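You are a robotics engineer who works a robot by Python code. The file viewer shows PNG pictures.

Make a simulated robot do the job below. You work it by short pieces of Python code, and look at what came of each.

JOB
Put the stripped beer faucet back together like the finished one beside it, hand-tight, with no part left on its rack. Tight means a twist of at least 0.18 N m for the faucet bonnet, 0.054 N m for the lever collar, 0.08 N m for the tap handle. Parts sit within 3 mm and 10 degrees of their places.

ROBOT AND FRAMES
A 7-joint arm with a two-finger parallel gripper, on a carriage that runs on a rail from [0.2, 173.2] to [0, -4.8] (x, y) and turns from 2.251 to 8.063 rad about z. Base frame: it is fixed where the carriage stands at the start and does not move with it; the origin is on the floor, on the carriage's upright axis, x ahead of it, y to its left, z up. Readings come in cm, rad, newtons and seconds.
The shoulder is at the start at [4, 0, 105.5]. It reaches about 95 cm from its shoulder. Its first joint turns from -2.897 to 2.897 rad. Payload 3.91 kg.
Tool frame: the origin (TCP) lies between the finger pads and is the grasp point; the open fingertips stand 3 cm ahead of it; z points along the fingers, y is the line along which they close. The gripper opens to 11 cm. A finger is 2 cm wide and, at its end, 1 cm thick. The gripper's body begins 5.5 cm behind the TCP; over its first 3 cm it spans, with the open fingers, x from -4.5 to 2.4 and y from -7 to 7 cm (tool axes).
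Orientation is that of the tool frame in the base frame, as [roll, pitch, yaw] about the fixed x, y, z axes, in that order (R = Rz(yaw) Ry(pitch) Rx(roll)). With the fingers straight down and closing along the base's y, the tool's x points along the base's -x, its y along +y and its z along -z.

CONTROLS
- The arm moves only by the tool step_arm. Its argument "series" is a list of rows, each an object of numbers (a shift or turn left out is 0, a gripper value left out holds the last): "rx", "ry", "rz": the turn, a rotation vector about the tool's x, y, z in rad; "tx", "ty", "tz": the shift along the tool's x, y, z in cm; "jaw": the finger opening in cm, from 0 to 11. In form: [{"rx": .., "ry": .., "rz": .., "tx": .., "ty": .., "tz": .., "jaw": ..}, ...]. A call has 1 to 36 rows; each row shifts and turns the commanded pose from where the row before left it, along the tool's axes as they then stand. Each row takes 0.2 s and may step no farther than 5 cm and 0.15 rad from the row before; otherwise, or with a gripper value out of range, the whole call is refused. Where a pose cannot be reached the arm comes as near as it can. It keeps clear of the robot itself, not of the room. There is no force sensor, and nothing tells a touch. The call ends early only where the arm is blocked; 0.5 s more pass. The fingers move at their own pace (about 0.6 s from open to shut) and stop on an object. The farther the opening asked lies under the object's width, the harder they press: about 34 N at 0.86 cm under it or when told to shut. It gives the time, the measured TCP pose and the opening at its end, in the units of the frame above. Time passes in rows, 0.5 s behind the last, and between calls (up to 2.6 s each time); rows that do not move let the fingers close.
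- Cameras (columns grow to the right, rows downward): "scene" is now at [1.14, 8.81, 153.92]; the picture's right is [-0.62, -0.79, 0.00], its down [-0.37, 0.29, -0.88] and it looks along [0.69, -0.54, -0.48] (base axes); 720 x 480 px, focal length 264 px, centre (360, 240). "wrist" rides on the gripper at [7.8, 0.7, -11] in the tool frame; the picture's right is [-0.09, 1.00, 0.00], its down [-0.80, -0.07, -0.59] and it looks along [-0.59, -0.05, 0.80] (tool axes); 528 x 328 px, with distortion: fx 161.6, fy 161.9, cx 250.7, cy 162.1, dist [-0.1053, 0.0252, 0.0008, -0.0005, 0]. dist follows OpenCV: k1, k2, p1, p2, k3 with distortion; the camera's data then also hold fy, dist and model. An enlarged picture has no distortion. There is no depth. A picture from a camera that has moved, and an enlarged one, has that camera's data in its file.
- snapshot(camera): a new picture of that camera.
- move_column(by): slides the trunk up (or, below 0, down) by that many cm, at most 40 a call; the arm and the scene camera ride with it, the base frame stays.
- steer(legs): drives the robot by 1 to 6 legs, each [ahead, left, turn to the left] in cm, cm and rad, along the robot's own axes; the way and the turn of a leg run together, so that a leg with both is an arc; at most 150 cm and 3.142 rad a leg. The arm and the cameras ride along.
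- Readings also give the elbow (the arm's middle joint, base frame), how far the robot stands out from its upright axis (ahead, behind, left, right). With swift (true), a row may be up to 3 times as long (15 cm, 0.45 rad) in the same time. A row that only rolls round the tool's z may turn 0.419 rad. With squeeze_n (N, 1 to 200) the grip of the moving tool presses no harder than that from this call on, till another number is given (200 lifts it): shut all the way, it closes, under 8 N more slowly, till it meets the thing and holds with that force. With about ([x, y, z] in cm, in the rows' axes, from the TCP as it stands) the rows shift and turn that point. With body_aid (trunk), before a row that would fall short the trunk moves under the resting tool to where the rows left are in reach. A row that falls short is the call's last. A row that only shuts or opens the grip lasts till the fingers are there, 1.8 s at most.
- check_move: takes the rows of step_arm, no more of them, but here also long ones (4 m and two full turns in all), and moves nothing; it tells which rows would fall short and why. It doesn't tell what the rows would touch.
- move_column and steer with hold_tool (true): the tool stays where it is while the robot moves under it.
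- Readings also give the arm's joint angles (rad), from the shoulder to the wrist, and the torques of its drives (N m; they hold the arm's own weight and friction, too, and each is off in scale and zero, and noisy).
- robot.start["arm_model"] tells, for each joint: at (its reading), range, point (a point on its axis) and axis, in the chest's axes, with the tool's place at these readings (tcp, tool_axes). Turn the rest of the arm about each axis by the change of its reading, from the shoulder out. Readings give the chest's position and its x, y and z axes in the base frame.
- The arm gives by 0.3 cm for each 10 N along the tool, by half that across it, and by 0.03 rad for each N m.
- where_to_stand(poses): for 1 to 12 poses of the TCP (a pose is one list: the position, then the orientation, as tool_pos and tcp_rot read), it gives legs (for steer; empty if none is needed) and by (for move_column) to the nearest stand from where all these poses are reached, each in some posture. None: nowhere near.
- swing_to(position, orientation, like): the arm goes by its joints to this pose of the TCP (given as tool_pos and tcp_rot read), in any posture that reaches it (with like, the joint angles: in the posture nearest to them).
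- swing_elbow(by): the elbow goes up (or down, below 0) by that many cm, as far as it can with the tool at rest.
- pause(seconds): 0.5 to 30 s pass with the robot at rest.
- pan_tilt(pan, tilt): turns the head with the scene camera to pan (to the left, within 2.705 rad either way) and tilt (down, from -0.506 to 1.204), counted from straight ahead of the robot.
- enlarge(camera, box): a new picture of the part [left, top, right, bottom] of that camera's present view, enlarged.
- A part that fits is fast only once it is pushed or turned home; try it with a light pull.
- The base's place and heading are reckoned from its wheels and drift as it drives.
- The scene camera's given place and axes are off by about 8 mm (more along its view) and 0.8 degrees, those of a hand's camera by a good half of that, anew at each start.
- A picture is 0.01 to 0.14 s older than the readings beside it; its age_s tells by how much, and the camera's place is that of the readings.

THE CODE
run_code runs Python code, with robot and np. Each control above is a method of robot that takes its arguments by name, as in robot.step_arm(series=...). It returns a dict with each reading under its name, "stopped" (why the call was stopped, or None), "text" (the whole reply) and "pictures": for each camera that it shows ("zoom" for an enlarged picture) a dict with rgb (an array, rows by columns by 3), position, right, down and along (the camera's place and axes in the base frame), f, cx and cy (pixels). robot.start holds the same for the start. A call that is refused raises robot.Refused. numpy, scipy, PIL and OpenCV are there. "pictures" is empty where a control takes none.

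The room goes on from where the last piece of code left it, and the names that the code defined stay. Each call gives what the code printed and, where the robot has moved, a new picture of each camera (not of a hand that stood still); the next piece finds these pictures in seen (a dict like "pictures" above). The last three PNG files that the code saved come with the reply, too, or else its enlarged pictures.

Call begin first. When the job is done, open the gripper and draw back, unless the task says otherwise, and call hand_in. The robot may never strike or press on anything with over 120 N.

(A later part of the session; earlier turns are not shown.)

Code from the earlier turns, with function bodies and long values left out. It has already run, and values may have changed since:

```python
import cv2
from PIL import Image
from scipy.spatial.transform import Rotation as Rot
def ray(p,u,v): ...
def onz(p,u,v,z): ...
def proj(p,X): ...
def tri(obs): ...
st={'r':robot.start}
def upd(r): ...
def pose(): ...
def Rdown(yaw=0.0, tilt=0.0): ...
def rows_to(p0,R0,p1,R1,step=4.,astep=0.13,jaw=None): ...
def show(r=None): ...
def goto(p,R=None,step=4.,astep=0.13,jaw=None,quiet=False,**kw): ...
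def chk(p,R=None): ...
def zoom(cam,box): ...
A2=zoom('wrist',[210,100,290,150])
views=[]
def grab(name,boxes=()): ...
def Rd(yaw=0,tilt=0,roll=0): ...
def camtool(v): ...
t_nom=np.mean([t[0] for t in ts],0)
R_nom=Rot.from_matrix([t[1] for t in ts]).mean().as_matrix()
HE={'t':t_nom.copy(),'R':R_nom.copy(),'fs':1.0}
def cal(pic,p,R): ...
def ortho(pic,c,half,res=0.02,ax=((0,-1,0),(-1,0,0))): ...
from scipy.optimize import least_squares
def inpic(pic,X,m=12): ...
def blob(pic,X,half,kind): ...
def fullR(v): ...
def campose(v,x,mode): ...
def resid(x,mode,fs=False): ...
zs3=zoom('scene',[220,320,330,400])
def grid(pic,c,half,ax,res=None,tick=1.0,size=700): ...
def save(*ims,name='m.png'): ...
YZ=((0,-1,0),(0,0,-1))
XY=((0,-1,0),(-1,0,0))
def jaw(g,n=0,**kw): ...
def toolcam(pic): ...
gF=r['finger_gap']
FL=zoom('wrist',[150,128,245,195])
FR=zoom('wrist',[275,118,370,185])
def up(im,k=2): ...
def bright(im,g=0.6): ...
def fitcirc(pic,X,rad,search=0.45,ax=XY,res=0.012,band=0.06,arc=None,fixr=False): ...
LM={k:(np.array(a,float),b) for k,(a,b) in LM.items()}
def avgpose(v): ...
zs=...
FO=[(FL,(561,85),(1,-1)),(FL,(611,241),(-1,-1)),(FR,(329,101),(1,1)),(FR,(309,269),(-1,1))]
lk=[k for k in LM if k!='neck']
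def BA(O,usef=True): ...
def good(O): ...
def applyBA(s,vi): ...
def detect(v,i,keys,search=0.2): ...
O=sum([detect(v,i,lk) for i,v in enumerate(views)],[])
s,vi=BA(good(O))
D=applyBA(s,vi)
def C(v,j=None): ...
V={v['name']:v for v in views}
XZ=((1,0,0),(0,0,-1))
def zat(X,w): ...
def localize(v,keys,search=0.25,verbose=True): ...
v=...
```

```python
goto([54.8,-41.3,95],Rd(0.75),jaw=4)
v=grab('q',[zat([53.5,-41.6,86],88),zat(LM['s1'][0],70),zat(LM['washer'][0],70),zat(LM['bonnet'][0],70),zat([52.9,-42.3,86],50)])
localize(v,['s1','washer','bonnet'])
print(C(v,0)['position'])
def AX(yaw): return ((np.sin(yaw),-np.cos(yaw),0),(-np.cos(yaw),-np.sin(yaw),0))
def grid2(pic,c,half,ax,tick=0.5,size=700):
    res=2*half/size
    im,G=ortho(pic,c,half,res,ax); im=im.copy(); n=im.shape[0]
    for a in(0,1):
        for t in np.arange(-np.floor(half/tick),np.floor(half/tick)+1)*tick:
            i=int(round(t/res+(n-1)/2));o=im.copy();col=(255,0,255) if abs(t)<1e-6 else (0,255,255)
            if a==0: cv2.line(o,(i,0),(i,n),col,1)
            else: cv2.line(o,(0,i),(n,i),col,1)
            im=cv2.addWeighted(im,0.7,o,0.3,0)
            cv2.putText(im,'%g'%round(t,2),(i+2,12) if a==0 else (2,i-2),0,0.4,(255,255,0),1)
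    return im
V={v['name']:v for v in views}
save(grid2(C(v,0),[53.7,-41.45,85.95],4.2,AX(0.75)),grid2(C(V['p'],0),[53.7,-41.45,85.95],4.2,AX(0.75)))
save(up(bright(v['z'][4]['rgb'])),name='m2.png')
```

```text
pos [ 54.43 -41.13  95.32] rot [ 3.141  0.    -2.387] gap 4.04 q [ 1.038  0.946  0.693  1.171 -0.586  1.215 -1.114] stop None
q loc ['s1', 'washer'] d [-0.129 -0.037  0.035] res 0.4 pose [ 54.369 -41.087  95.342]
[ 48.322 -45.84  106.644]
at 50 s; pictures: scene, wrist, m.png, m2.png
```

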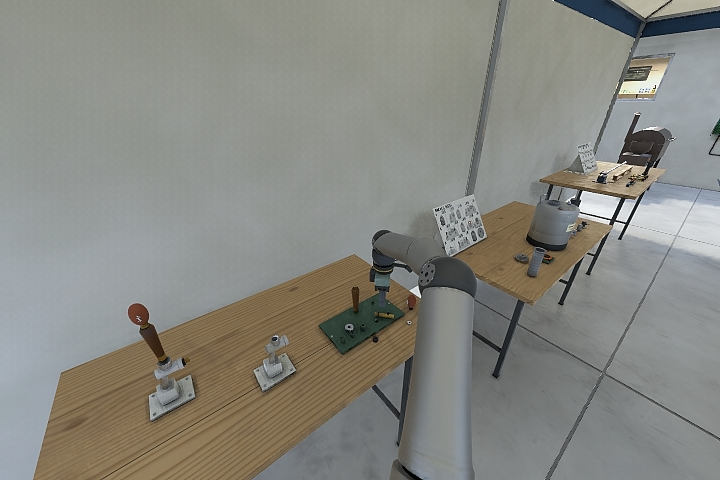

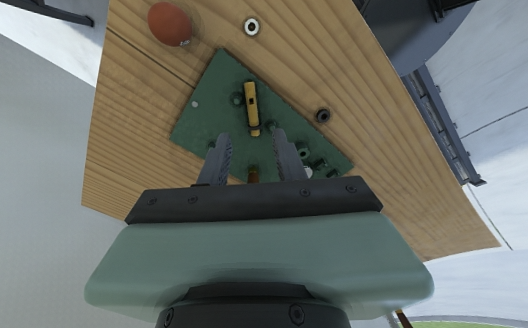

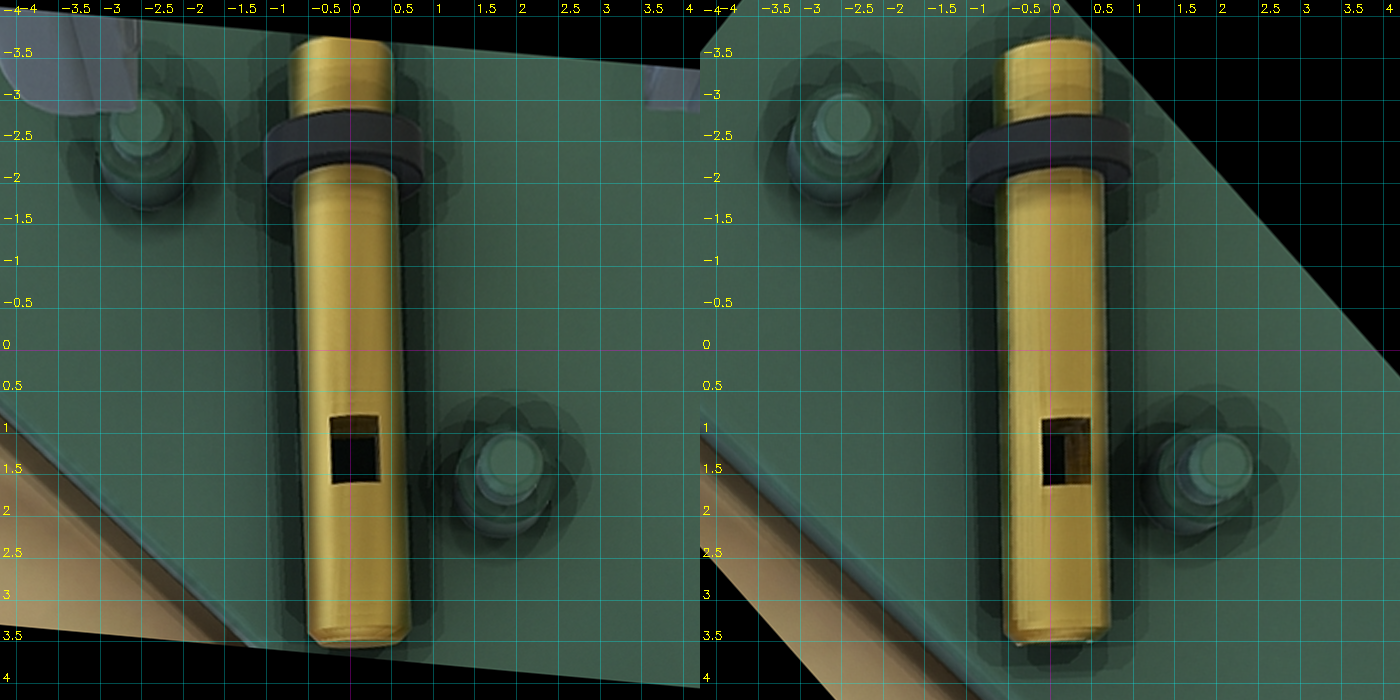

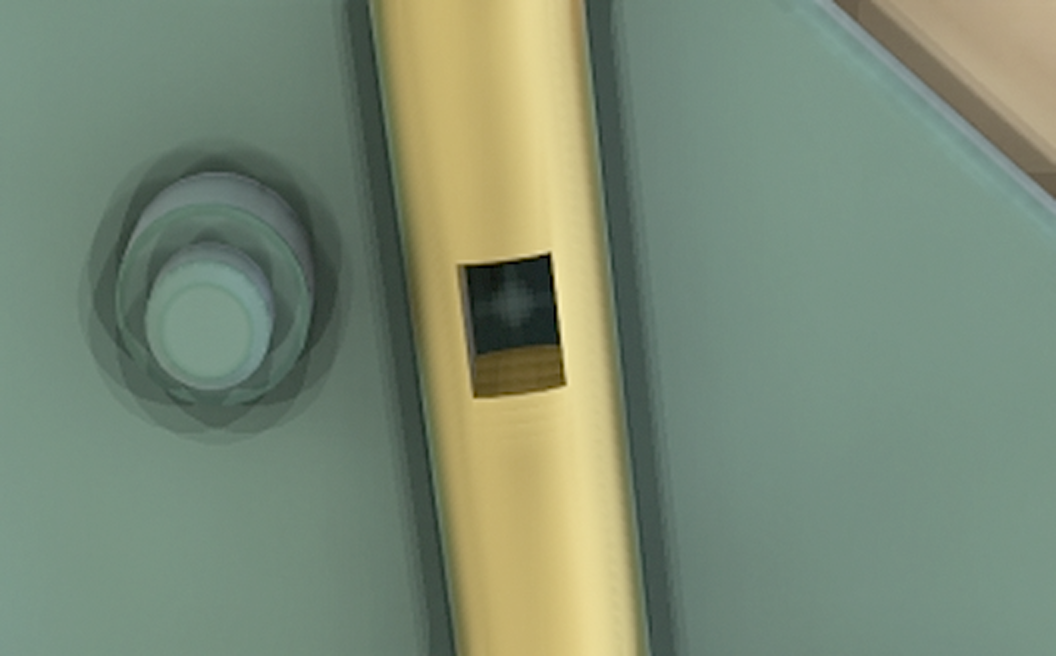

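```python
st['cmd']=(v['pf'].copy(),v['Rf'].copy())
def mv(p=None,R=None,step=4.,astep=0.13,jaw=None,hold=0,quiet=True,**kw):
    p0,R0=st['cmd']; p=p0 if p is None else np.array(p,float); R=R0 if R is None else R
    rows=rows_to(p0,R0,p,R,step,astep,jaw)+[dict(tx=0.)]*hold
    while rows:
        r=upd(robot.step_arm(series=rows[:36],**kw)); rows=rows[36:]
        if r['stopped']:
            print('STOP',r['text']); st['cmd']=pose(); return r
    st['cmd']=(p.copy(),R.copy())
    pm,Rm=pose()
    if not quiet: print('cmd',p,'meas-cmd',pm-p,Rot.from_matrix(Rm@R.T).as_rotvec().round(3),'gap',r['finger_gap'],'q7',r['joint angles'][6],'tq',np.array(r['joint torques']))
    return r
def look(name,keys,extra=(),w=60):
    v=grab(name,list(extra)+[zat(LM[k][0],w) for k in keys]); localize(v,keys,verbose=False)
    p,R=st['cmd']; print(name,'vis',v['pf'],'vis-cmd',v['pf']-p,Rot.from_matrix(v['Rf']@R.T).as_rotvec().round(4)); return v
RK=['s1','washer']
Rg=Rd(0.78,0.068)
for p in ([54.1,-41.07,94],[54.1,-41.07,92],[54.2,-41.07,92],[54.3,-41.07,92],[54.1,-41.07,92],[54.1,-41.07,92]):
    mv(p,Rg,quiet=False); v=look('t',RK)
save(v['full']['rgb'])
```

```text
cmd [ 54.1  -41.07  94.  ] meas-cmd [ 0.03 -0.1  -0.1 ] [-0.003  0.004  0.002] gap 4.04 q7 -1.164 tq [ -0.45 -19.77   4.75  -2.88   0.11   0.07  -0.07]
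t vis [ 54.106 -41.151  93.991] vis-cmd [ 0.006 -0.081 -0.009] [-0.004  0.005  0.002]
cmd [ 54.1  -41.07  92.  ] meas-cmd [-0.05 -0.25 -0.12] [ 0.003 -0.     0.003] gap 4.04 q7 -1.157 tq [ -0.34 -20.24   4.91  -2.65   0.01   0.04   0.  ]
t vis [ 53.97  -41.267  91.956] vis-cmd [-0.13  -0.197 -0.044] [0.003 0.    0.002]
cmd [ 54.2  -41.07  92.  ] meas-cmd [-0.08 -0.15 -0.12] [ 0.001 -0.002  0.003] gap 4.04 q7 -1.155 tq [ -1.04 -19.84   5.15  -3.29   0.12   0.14  -0.09]
t vis [ 54.099 -41.188  91.955] vis-cmd [-0.101 -0.118 -0.045] [ 0.001 -0.001  0.002]
cmd [ 54.3  -41.07  92.  ] meas-cmd [ 0.01 -0.25 -0.1 ] [ 0.001 -0.002  0.003] gap 4.04 q7 -1.155 tq [ -0.58 -19.68   4.8   -3.18   0.09   0.12   0.02]
t vis [ 54.21  -41.205  91.963] vis-cmd [-0.09  -0.135 -0.037] [ 0.001 -0.001  0.002]
cmd [ 54.1  -41.07  92.  ] meas-cmd [ 0.09 -0.1  -0.28] [ 0.001 -0.002  0.003] gap 4.04 q7 -1.155 tq [ -0.52 -20.03   5.15  -2.87   0.11   0.07  -0.03]
t vis [ 54.063 -41.199  91.916] vis-cmd [-0.037 -0.129 -0.084] [ 0.002 -0.001  0.002]
cmd [ 54.1  -41.07  92.  ] meas-cmd [ 0.09 -0.1  -0.27] [ 0.001 -0.002  0.003] gap 4.04 q7 -1.155 tq [ -0.88 -19.68   5.14  -3.08   0.14   0.14  -0.06]
t vis [ 54.034 -41.208  91.92 ] vis-cmd [-0.066 -0.138 -0.08 ] [ 0.002 -0.001  0.002]
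at 53 s; pictures: scene, wrist, m.png
```

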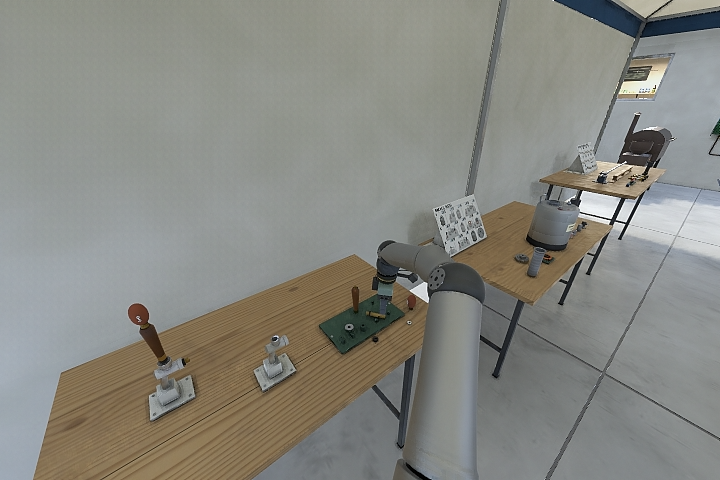

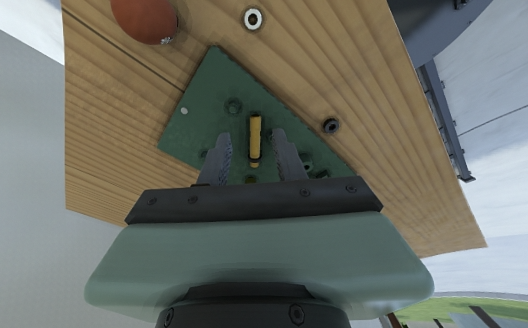

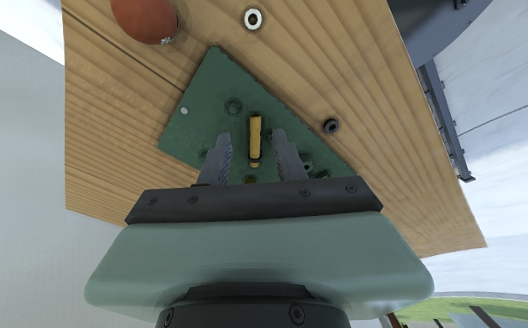

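```python
def rebase(v,rot=False):
    st['cmd']=(v['pf'].copy(),v['Rf'].copy() if rot else st['cmd'][1])
def tipto(P,R,d=2.2): return np.array(P,float)-R[:,2]*d
rebase(v,True)
G=np.array([54.10,-41.075,86.0])
pg=tipto(G,Rg,2.2); print(pg)
mv(pg+[0,0,1.6],Rg,jaw=2.1,step=1.5,quiet=False)
v=look('t',RK,[zat(G,70)])
save(grid2(C(v,0),G,3.5,AX(0.78)),up(v['z'][0]['rgb']))
```

```text
[ 53.994 -41.18   88.195]
cmd [ 53.994 -41.18   89.795] meas-cmd [-0.094  0.    -0.105] [ 0.001 -0.002  0.003] gap 2.14 q7 -1.152 tq [ -0.3  -20.3    5.04  -2.8    0.15   0.04   0.03]
t vis [ 53.896 -41.24   89.818] vis-cmd [-0.098 -0.06   0.024] [ 0.    -0.001  0.002]
at 54 s; pictures: scene, wrist, m.png
```

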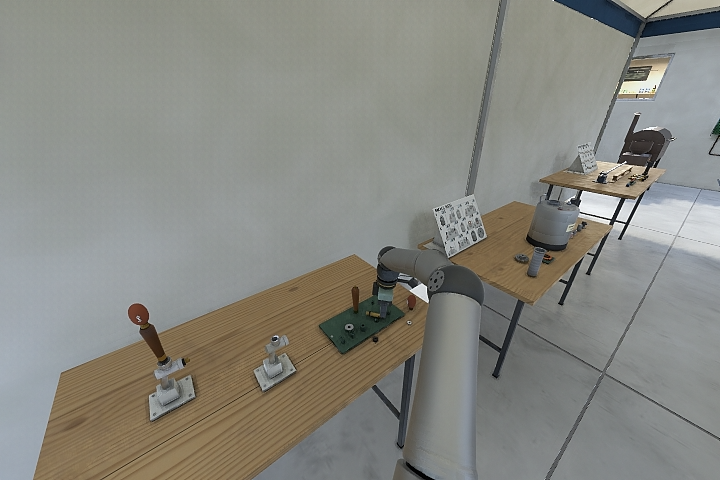

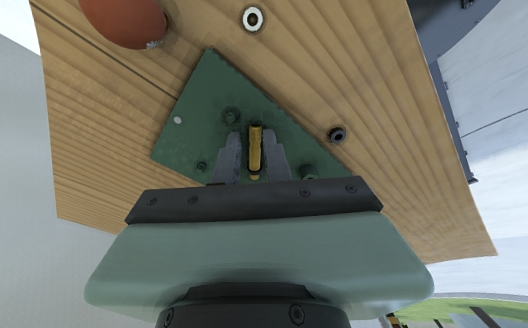

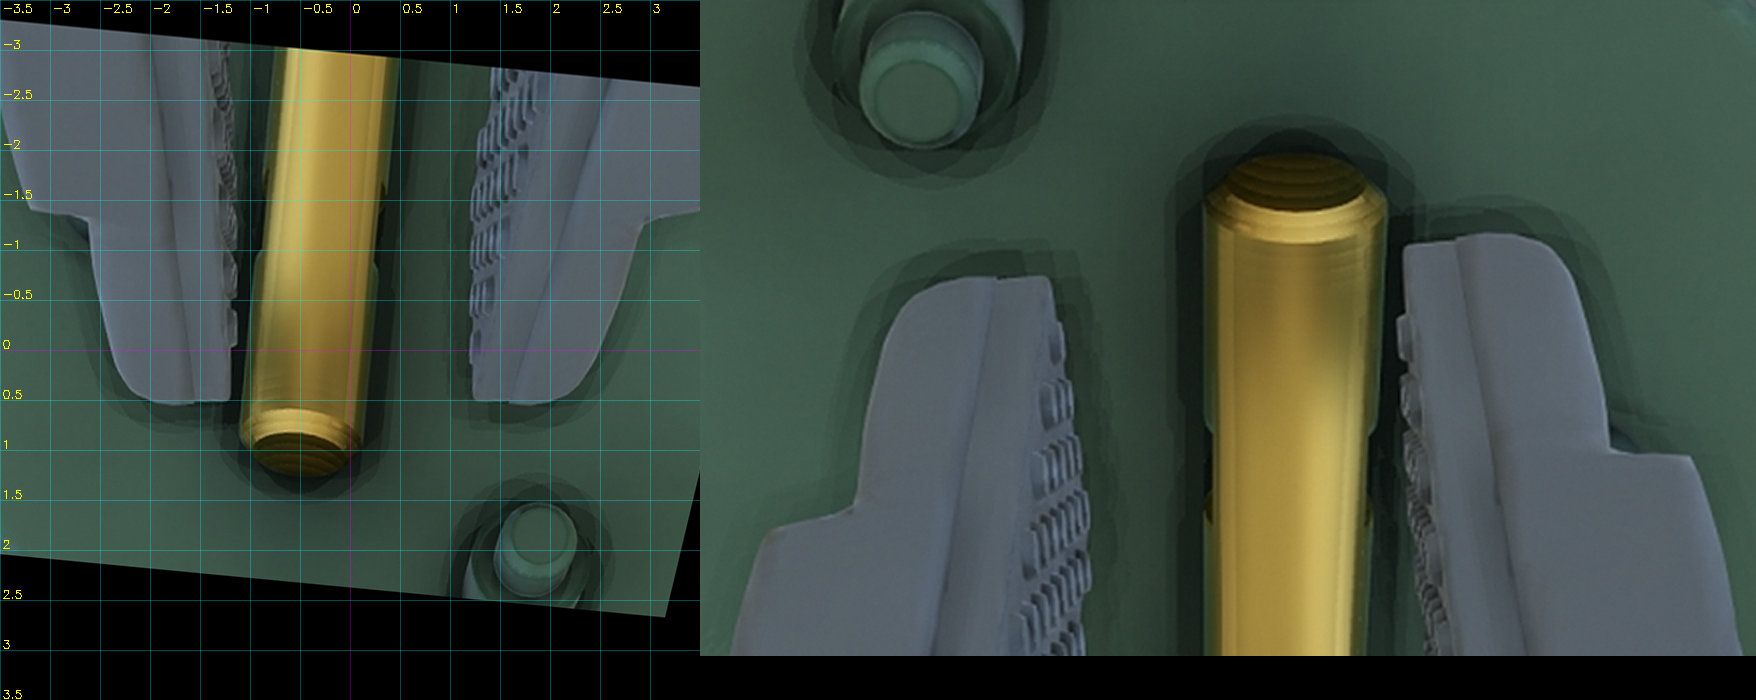

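```python
ims=[]
for v in views[-9:]:
    im,_=ortho(C(v),[54.5,-40.5,86],9,0.06,AX(0.78)); im=im.copy(); cv2.putText(im,v['name']+' z%.1f'%v['pf'][2],(2,12),0,0.5,(255,255,0),1); ims.append(im)
Image.fromarray(np.vstack([np.hstack(ims[:5]),np.hstack(ims[5:]+[ims[0]*0])])).save('m.png')
z=zoom('scene',[320,270,420,360]); save(z['rgb'],name='m2.png')
```

```text
at 54 s; pictures: m.png, m2.png
```

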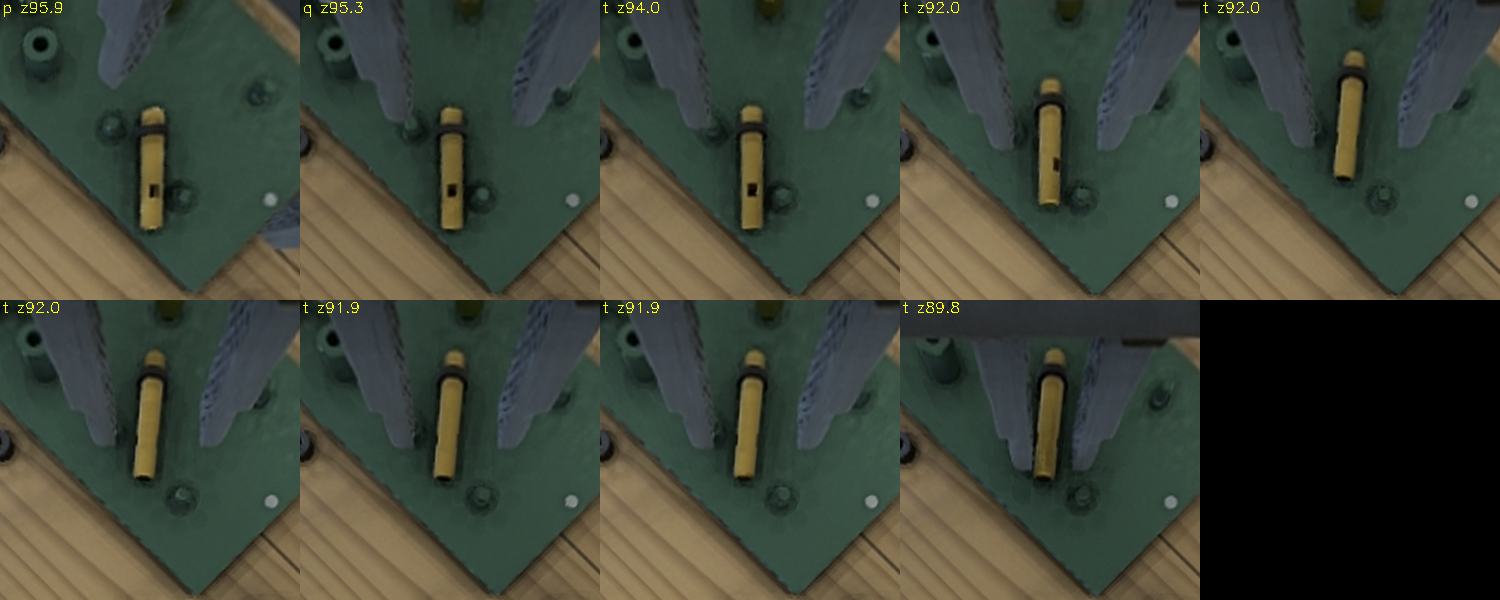

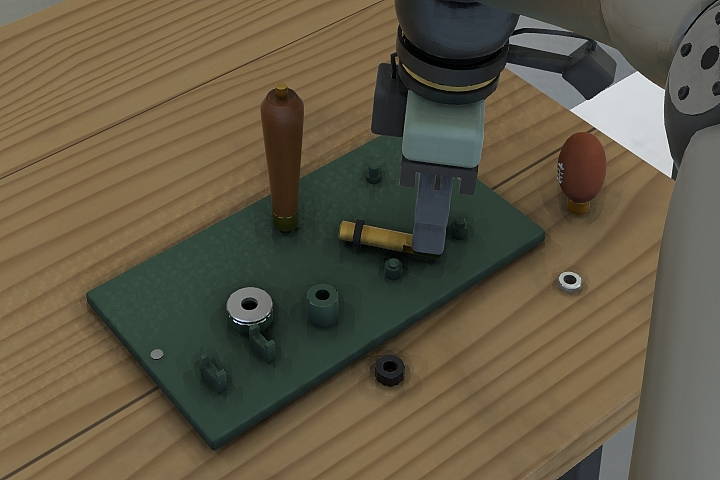

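```python
rebase(v)
mv(pg+[2.0,2.2,6],Rg,jaw=4,step=2,hold=3,quiet=False)
G2=G+np.array([2.0,2.2,0])
v=look('r1',RK,[zat(G2,95)])
robot.pause(seconds=2)
v2=look('r2',RK,[zat(G2,95),zat(G2-[1.5,1.3,0],45)])
save(grid2(C(v,0),G2,4.6,AX(0.70)),grid2(C(v2,0),G2,4.6,AX(0.70)))
save(up(bright(v2['z'][1]['rgb'])),name='m2.png')
print(C(v2,0)['position'])
```

```text
cmd [ 55.994 -38.98   94.195] meas-cmd [ 0.026  0.17  -0.055] [-0.007  0.003 -0.001] gap 4.04 q7 -1.119 tq [ -0.73 -20.     5.02  -3.3    0.15   0.13  -0.06]
r1 vis [ 56.01 -38.93  94.14] vis-cmd [ 0.016  0.05  -0.055] [-0.006  0.004  0.001]
r2 vis [ 56.017 -38.932  94.142] vis-cmd [ 0.024  0.048 -0.053] [-0.006  0.004  0.001]
[ 49.59  -44.308 104.945]
at 58 s; pictures: scene, wrist, m.png, m2.png
```

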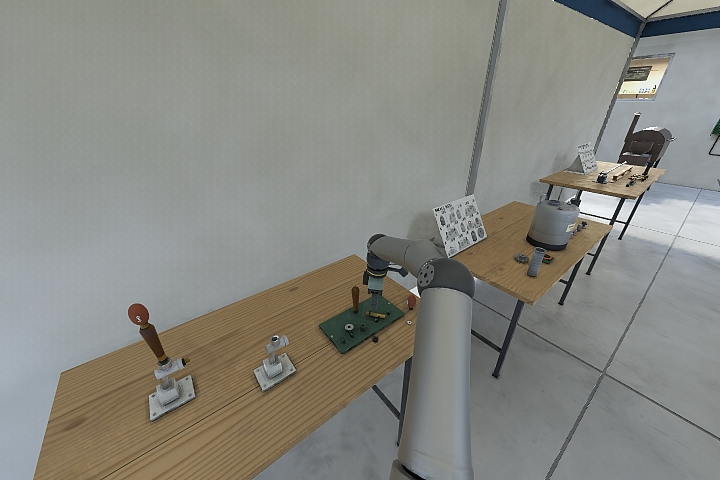

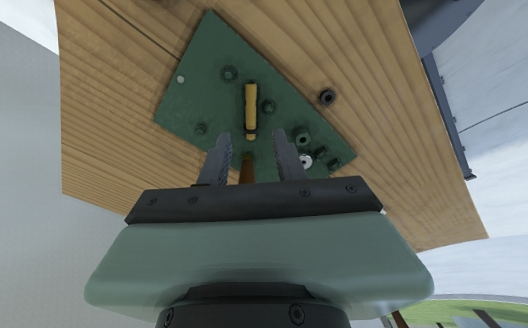

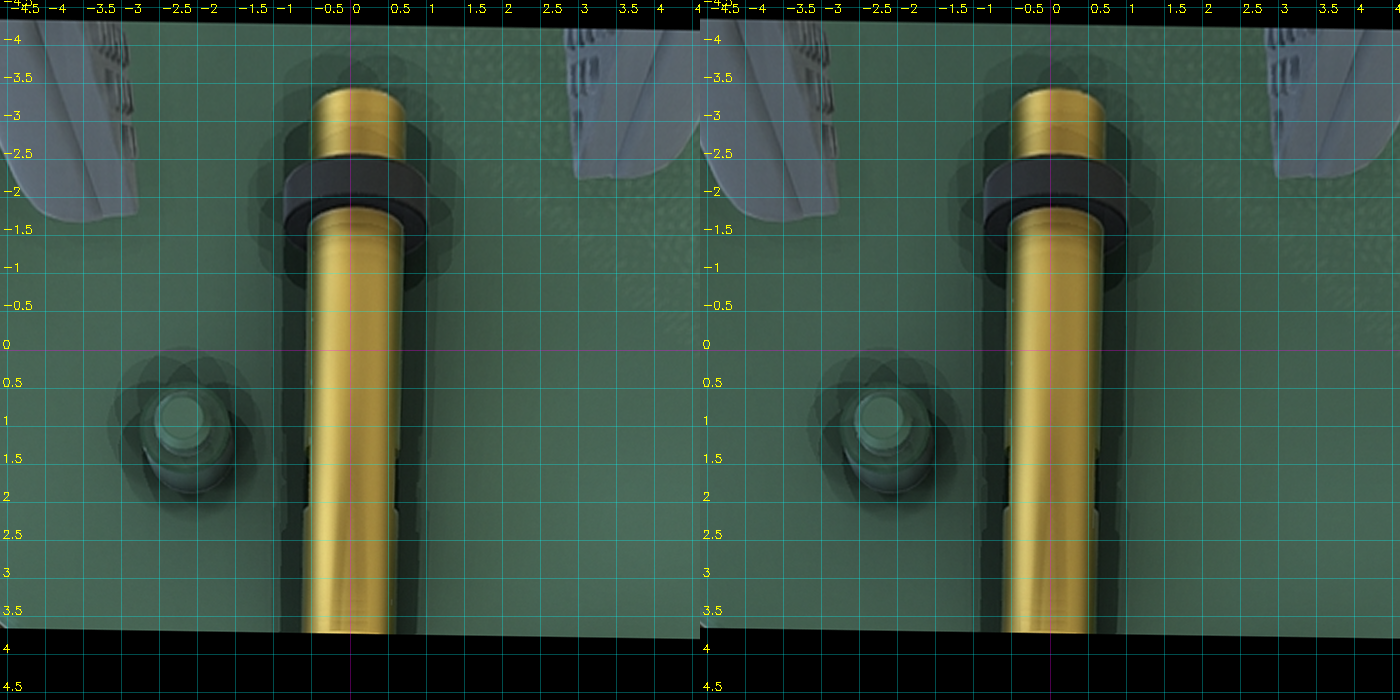

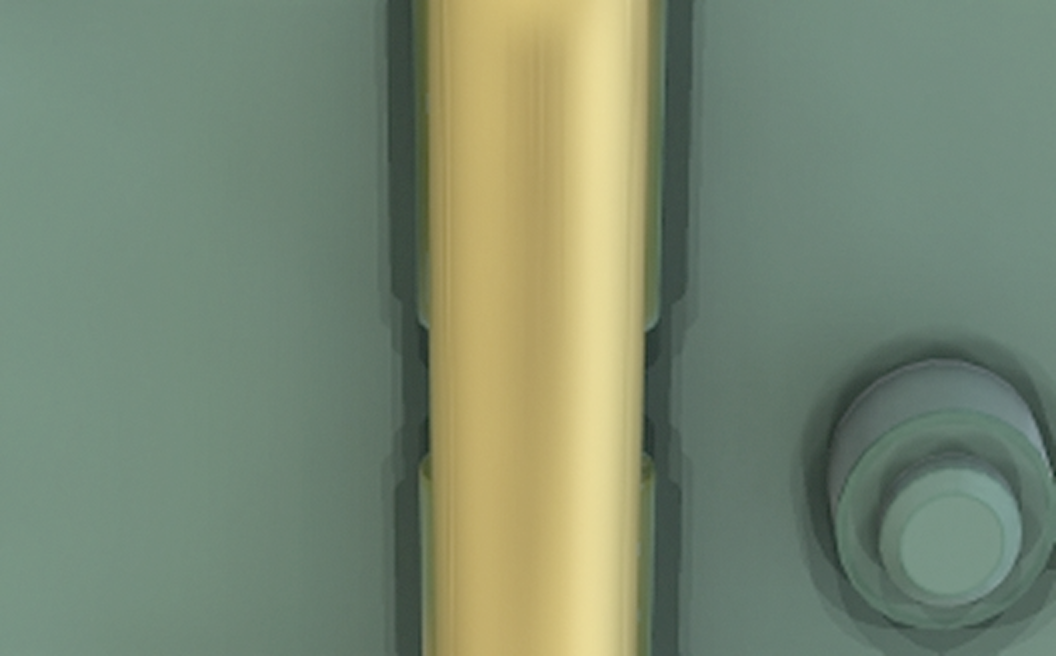

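```python
V={v['name']:v for v in views}
a=V['a']
print('stud',tri([(C(V['b'],2),278.5,185.5),(cal(A2,a['pf'],a['Rf']),298,221)]))
print('lever top',tri([(C(V['b'],2),224.5,220.5),(cal(A2,a['pf'],a['Rf']),206,281)]))
rebase(v2)
ax=np.array(AX(0.70)); G=G2+0.06*ax[0]-0.33*ax[1]; print(G)
Rg=Rd(0.685,0.15); pg=tipto(G,Rg,2.25)
mv(pg+[0,0,3.5],Rg,jaw=2.2,step=1.5,hold=5,quiet=False)
v=look('t',RK,[zat(G,90)])
save(grid2(C(v,0),G,3.5,AX(0.685)),zoom('scene',[330,260,420,340])['rgb'])
```

```text
stud (array([ 62.004, -34.892,  97.24 ]), [0.01, 0.01])
lever top (array([ 67.781, -38.989,  90.149]), [0.04, 0.04])
[ 56.391 -38.708  86.   ]
cmd [ 56.131 -38.921  91.725] meas-cmd [ 0.259 -0.019 -0.045] [-0.006  0.004 -0.002] gap 2.23 q7 -1.049 tq [ -0.59 -20.01   5.28  -2.81   0.23   0.06  -0.06]
t vis [ 56.306 -39.002  91.718] vis-cmd [ 0.176 -0.081 -0.007] [-0.004  0.004 -0.002]
at 59 s; pictures: scene, wrist, m.png
```

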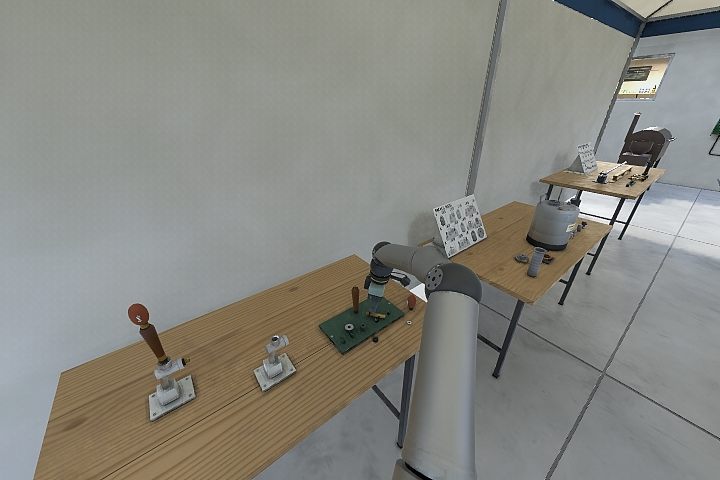

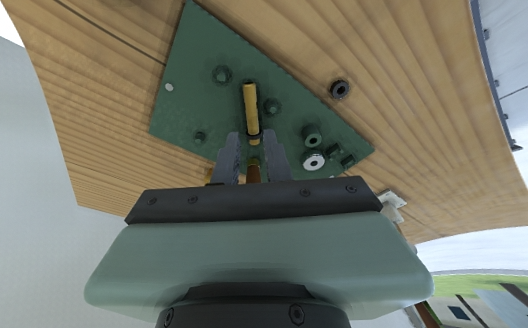

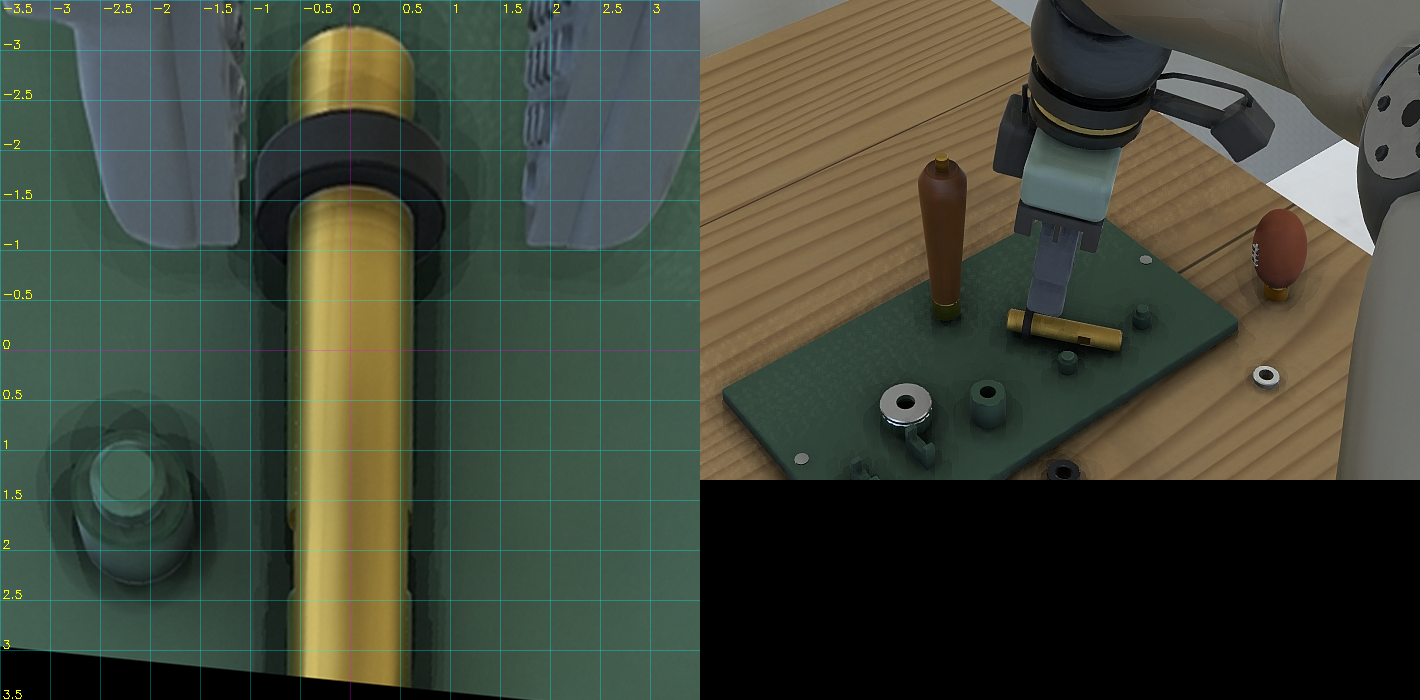

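```python
rebase(v)
mv(pg+[0,0,1.5],Rg,jaw=2.0,step=1.0,hold=1,quiet=False)
v=look('t',RK);rebase(v)
mv(pg,Rg,step=0.5,hold=1,quiet=False)
v=look('t',RK,[zat(G,70)])
save(grid2(C(v,0),G,3.5,AX(0.685)),zoom('scene',[350,285,410,325])['rgb'])
```

```text
cmd [ 56.131 -38.921  89.725] meas-cmd [-0.111  0.201 -0.005] [-0.006  0.004 -0.002] gap 2.02 q7 -1.044 tq [ -0.99 -19.65   5.35  -2.99   0.18   0.1   -0.11]
t vis [ 56.106 -38.868  89.745] vis-cmd [-0.024  0.053  0.02 ] [-0.004  0.004 -0.002]
cmd [ 56.131 -38.921  88.225] meas-cmd [0.009 0.021 0.005] [-0.     0.001 -0.002] gap 2.02 q7 -1.044 tq [  0.47 -18.32   3.39  -1.94  -0.39   0.23  -0.05]
t vis [ 56.186 -38.848  88.308] vis-cmd [0.055 0.073 0.083] [-0.001  0.001 -0.002]
at 61 s; pictures: scene, wrist, m.png
```

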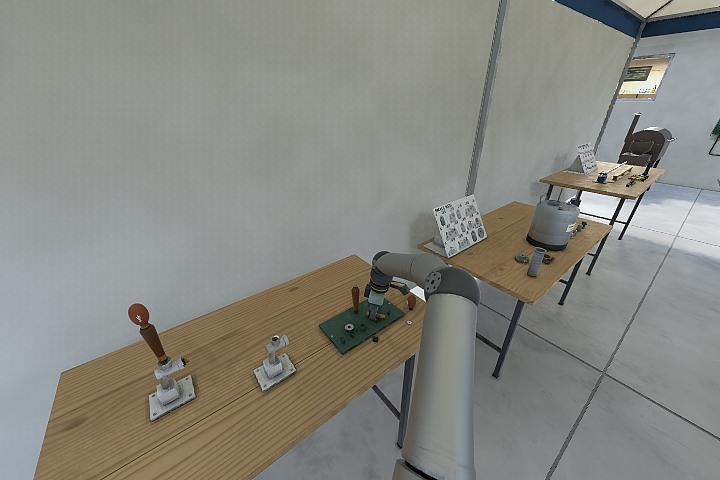

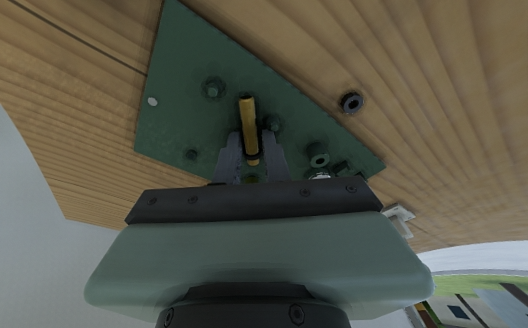

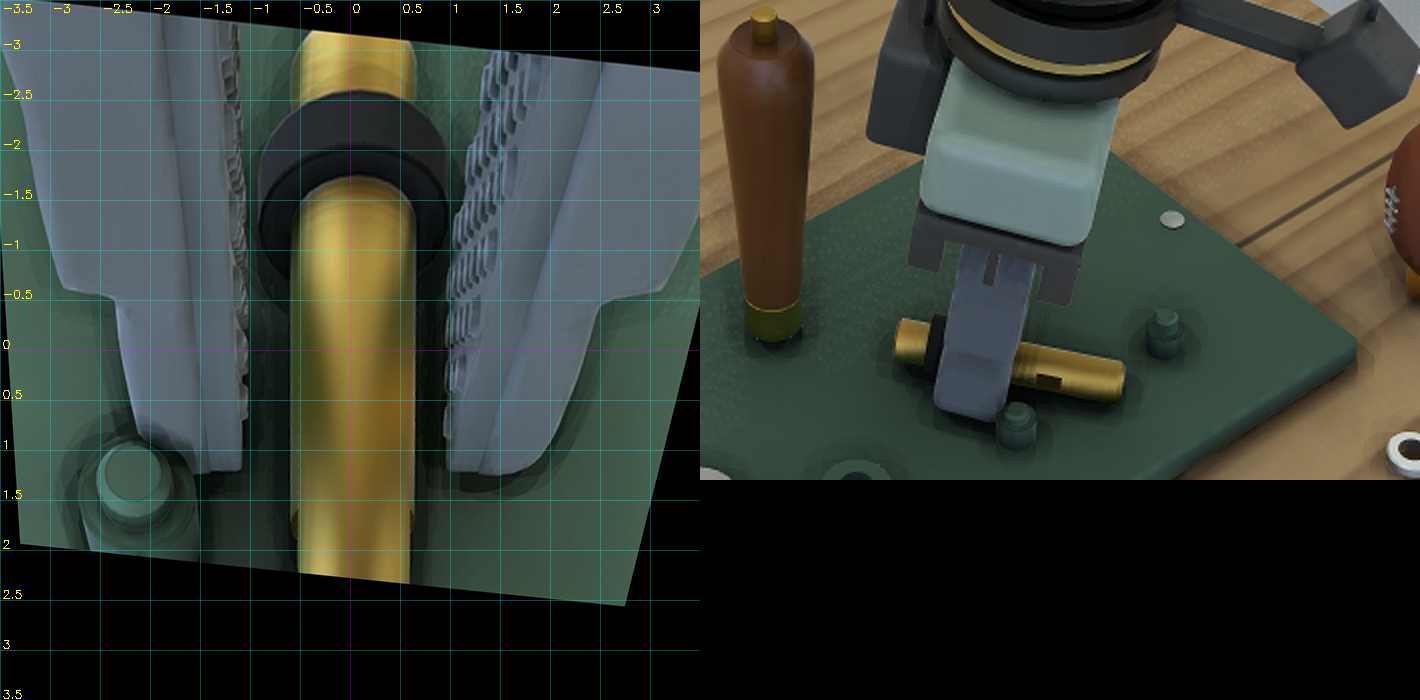

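```python
mv(pg+[0.03,-0.03,0.1],quiet=False)
r=jaw(0,2,squeeze_n=34); print(r['finger_gap'])
mv(pg+[-0.5,-0.4,3],step=1,quiet=False)
mv(pg+[-1.5,-1.2,16],step=2.5,quiet=False)
z=zoom('wrist',[190,80,320,175]); save(up(z['rgb']))
```

```text
cmd [ 56.161 -38.951  88.325] meas-cmd [ 0.069  0.121 -0.055] [-0.001  0.003 -0.002] gap 2.03 q7 -1.044 tq [  0.89 -20.36   4.19  -2.43  -0.28   0.09  -0.08]
1.13
cmd [ 55.631 -39.321  91.225] meas-cmd [ 0.009  0.031 -0.065] [-0.001  0.003 -0.002] gap 1.13 q7 -1.061 tq [ -1.03 -19.49   5.57  -2.97   0.25   0.09  -0.06]
cmd [ 54.631 -40.121 104.225] meas-cmd [-0.051  0.021 -0.205] [-0.     0.001 -0.002] gap 1.13 q7 -1.105 tq [ -1.28 -18.93   4.63  -3.73   0.19   0.11  -0.04]
at 65 s; pictures: scene, wrist, m.png
```

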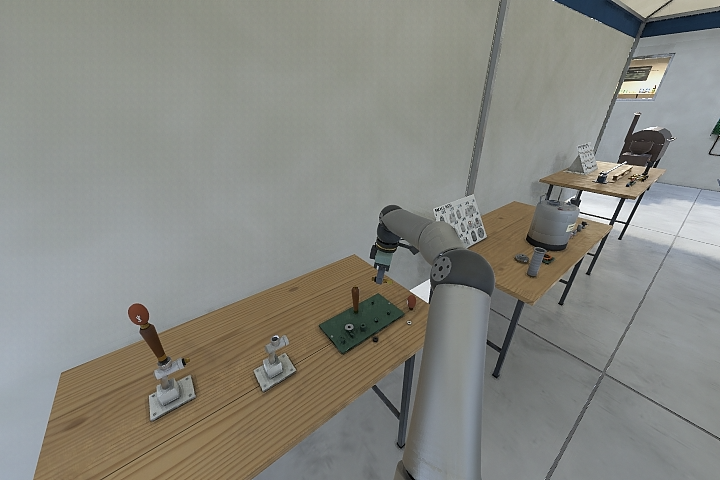

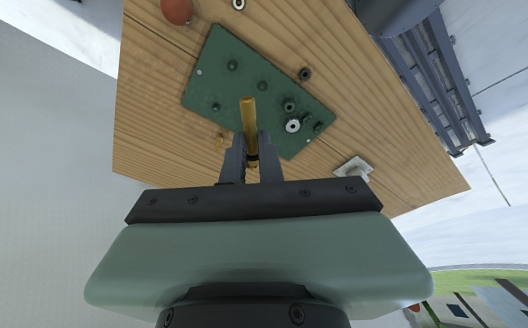

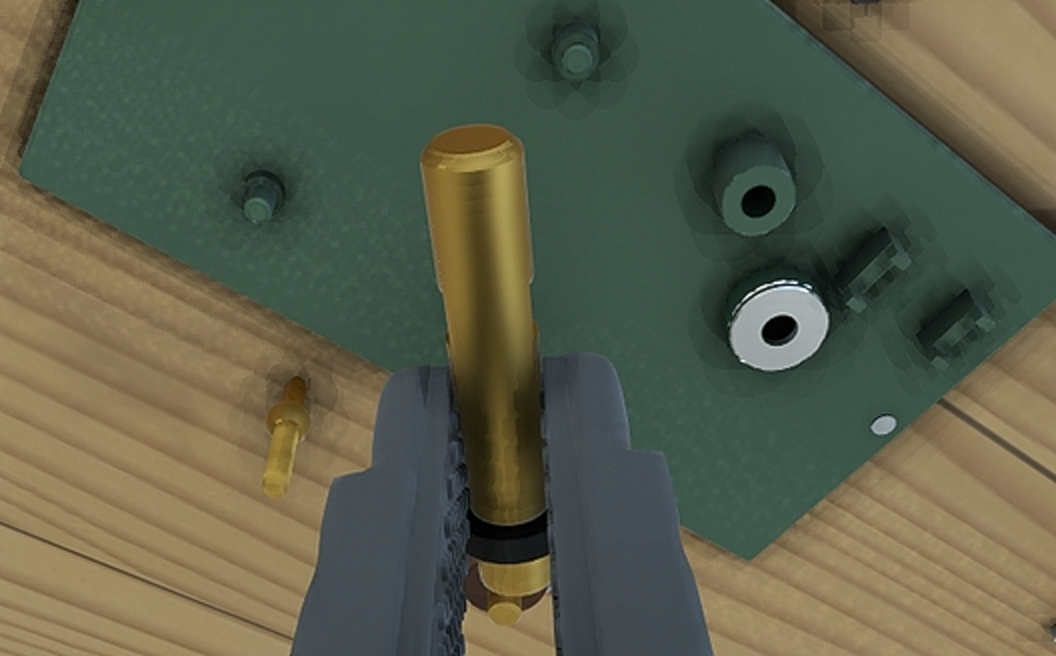

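```python
Ri=Rd(-np.pi/2,0.08)
mv([57,-25,106],Rd(-0.6,0.08),step=3)
mv([58,-14.5,104],Ri,step=3)
mv([58,-13.5,96.2],Ri,step=2,hold=2,quiet=False)
PK=['p1','p2','p3','p4']
v=look('u',PK,[zat([58,-7.5,94],110)],w=50)
save(grid2(C(v,0),[58,-8.5,94],5,AX(-np.pi/2)),zoom('scene',[245,305,335,395])['rgb'])
```

```text
cmd [ 58.  -13.5  96.2] meas-cmd [-0.12  0.19 -0.19] [-0.004  0.004 -0.   ] gap 1.13 q7 1.574 tq [ -0.42 -16.85   1.66  -3.43   0.1    0.16  -0.06]
u vis [ 57.909 -13.314  96.028] vis-cmd [-0.091  0.186 -0.172] [-0.002  0.004 -0.001]
at 71 s; pictures: scene, wrist, m.png
```

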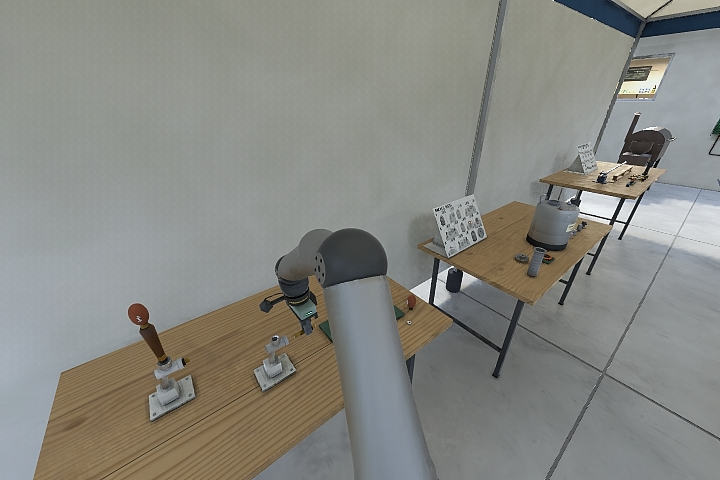

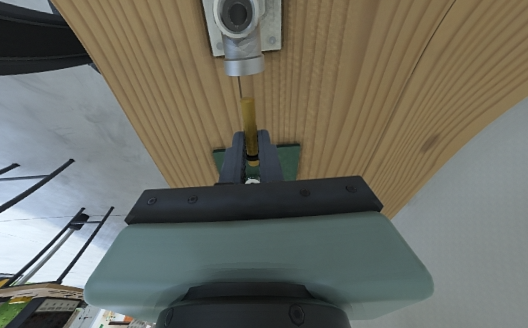

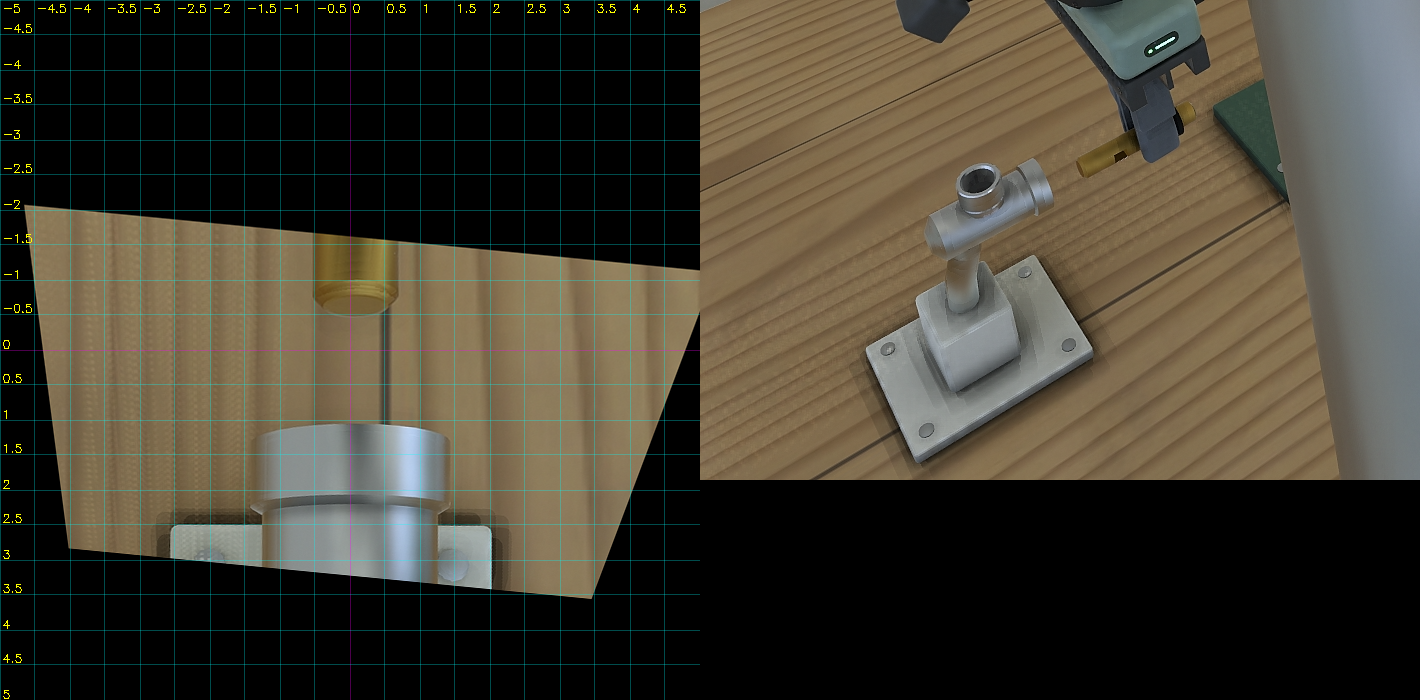

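```python
LM['neckc']=(np.array([58.0,-3.92,96.5]),1.0)
so=[(zs3,(256,302),'p1'),(zs3,(410,216),'p2'),(zs3,(299.5,394),'p3'),(zs3,(460,297.5),'p4'),(zs3,(358.5,111.5),'neckc'),
    (zs,(463,177),'s1'),(zs,(157,354),'s2'),(zs,(570,279),'washer'),(zs,(250,303.5),'bonnet')]
SC={'dp':np.zeros(3),'dR':np.eye(3)}
S0=robot.start['pictures']['scene']
def scal(z):
    q=dict(z);Rc=Rot.from_matrix(np.stack([S0['right'],S0['down'],S0['along']],1)).as_matrix();Rc=SC['dR']@Rc
    q['position']=S0['position']+SC['dp'];q['right'],q['down'],q['along']=Rc.T;return q
def f(x):
    SC['dp']=x[:3];SC['dR']=Rot.from_rotvec(x[3:]).as_matrix()
    return np.r_[np.concatenate([proj(scal(z),LM[k][0])[0]-uv for z,uv,k in so])/0.6,x[:3]/1.0,x[3:]/0.015]
s=least_squares(f,np.zeros(6));f(s.x);print(s.x,s.fun.round(1))
def szoom(X,w=66):
    u,vv=proj(scal(S0),X)[0];h=w*2/3
    return scal(zoom('scene',[u-w/2,vv-h/2,u+w/2,vv+h/2]))
zz=szoom([58,-8,94]);print(zz['f'])
v=look('u',PK,[zat([58,-9,94],150)],w=50)
save(grid2(C(v,0),[58,-9,94],5,AX(-np.pi/2)),grid2(zz,[58,-9,94],7,YZ,size=900))
```

```text
Traceback (most recent call last):
  File "code35", line 13, in <module>
    s=least_squares(f,np.zeros(6));f(s.x);print(s.x,s.fun.round(1))
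  File "code35", line 12, in f
    return np.r_[np.concatenate([proj(scal(z),LM[k][0])[0]-uv for z,uv,k in so])/0.6,x[:3]/1.0,x[3:]/0.015]
                                      ~~~~^^^
  File "code35", line 8, in scal
    q=dict(z);Rc=Rot.from_matrix(np.stack([S0['right'],S0['down'],S0['along']],1)).as_matrix();Rc=SC['dR']@Rc
ValueError: dictionary update sequence element #0 has length 9; 2 is required
at 71 s; pictures: none, as the robot has not moved
```

```python
print({a:b for a,b in zs3.items() if a in('f','cx','cy')})
zsr=dict(S0);zsr.update(f=264.3*6,cx=300.,cy=-180.)
so=[(zs3,(256,302),'p1'),(zs3,(410,216),'p2'),(zs3,(299.5,394),'p3'),(zs3,(460,297.5),'p4'),(zs3,(358.5,111.5),'neckc'),
    (zsr,(463,177),'s1'),(zsr,(157,354),'s2'),(zsr,(570,279),'washer'),(zsr,(250,303.5),'bonnet')]
s=least_squares(f,np.zeros(6));f(s.x);print(s.x,s.fun.round(1))
def szoom(X,w=66):
    u,vv=proj(scal(S0),X)[0];h=w*2/3
    return scal(zoom('scene',[u-w/2,vv-h/2,u+w/2,vv+h/2]))
zz=szoom([58,-8,94]);print(zz['f'])
v=look('u',PK,[zat([58,-9,94],150)],w=50)
save(grid2(C(v,0),[58,-9,94],5,AX(-np.pi/2)),grid2(zz,[58,-9,94],7,YZ,size=900))
```

```text
{'f': 1585.6, 'cx': 870.0, 'cy': -480.0}
[ 6.137  3.075  0.654  0.003  0.026 -0.057] [ -4.9   0.9  -2.2 -15.4  12.7   3.3  12.3 -12.4  11.7  -7.    0.  -22.1 -42.8  36.9  33.8  -2.3 -25.   18.9   6.1   3.1   0.7   0.2   1.8  -3.8]
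2882.9
u vis [ 57.909 -13.315  96.028] vis-cmd [-0.091  0.185 -0.172] [-0.002  0.004 -0.001]
at 71 s; pictures: m.png
```

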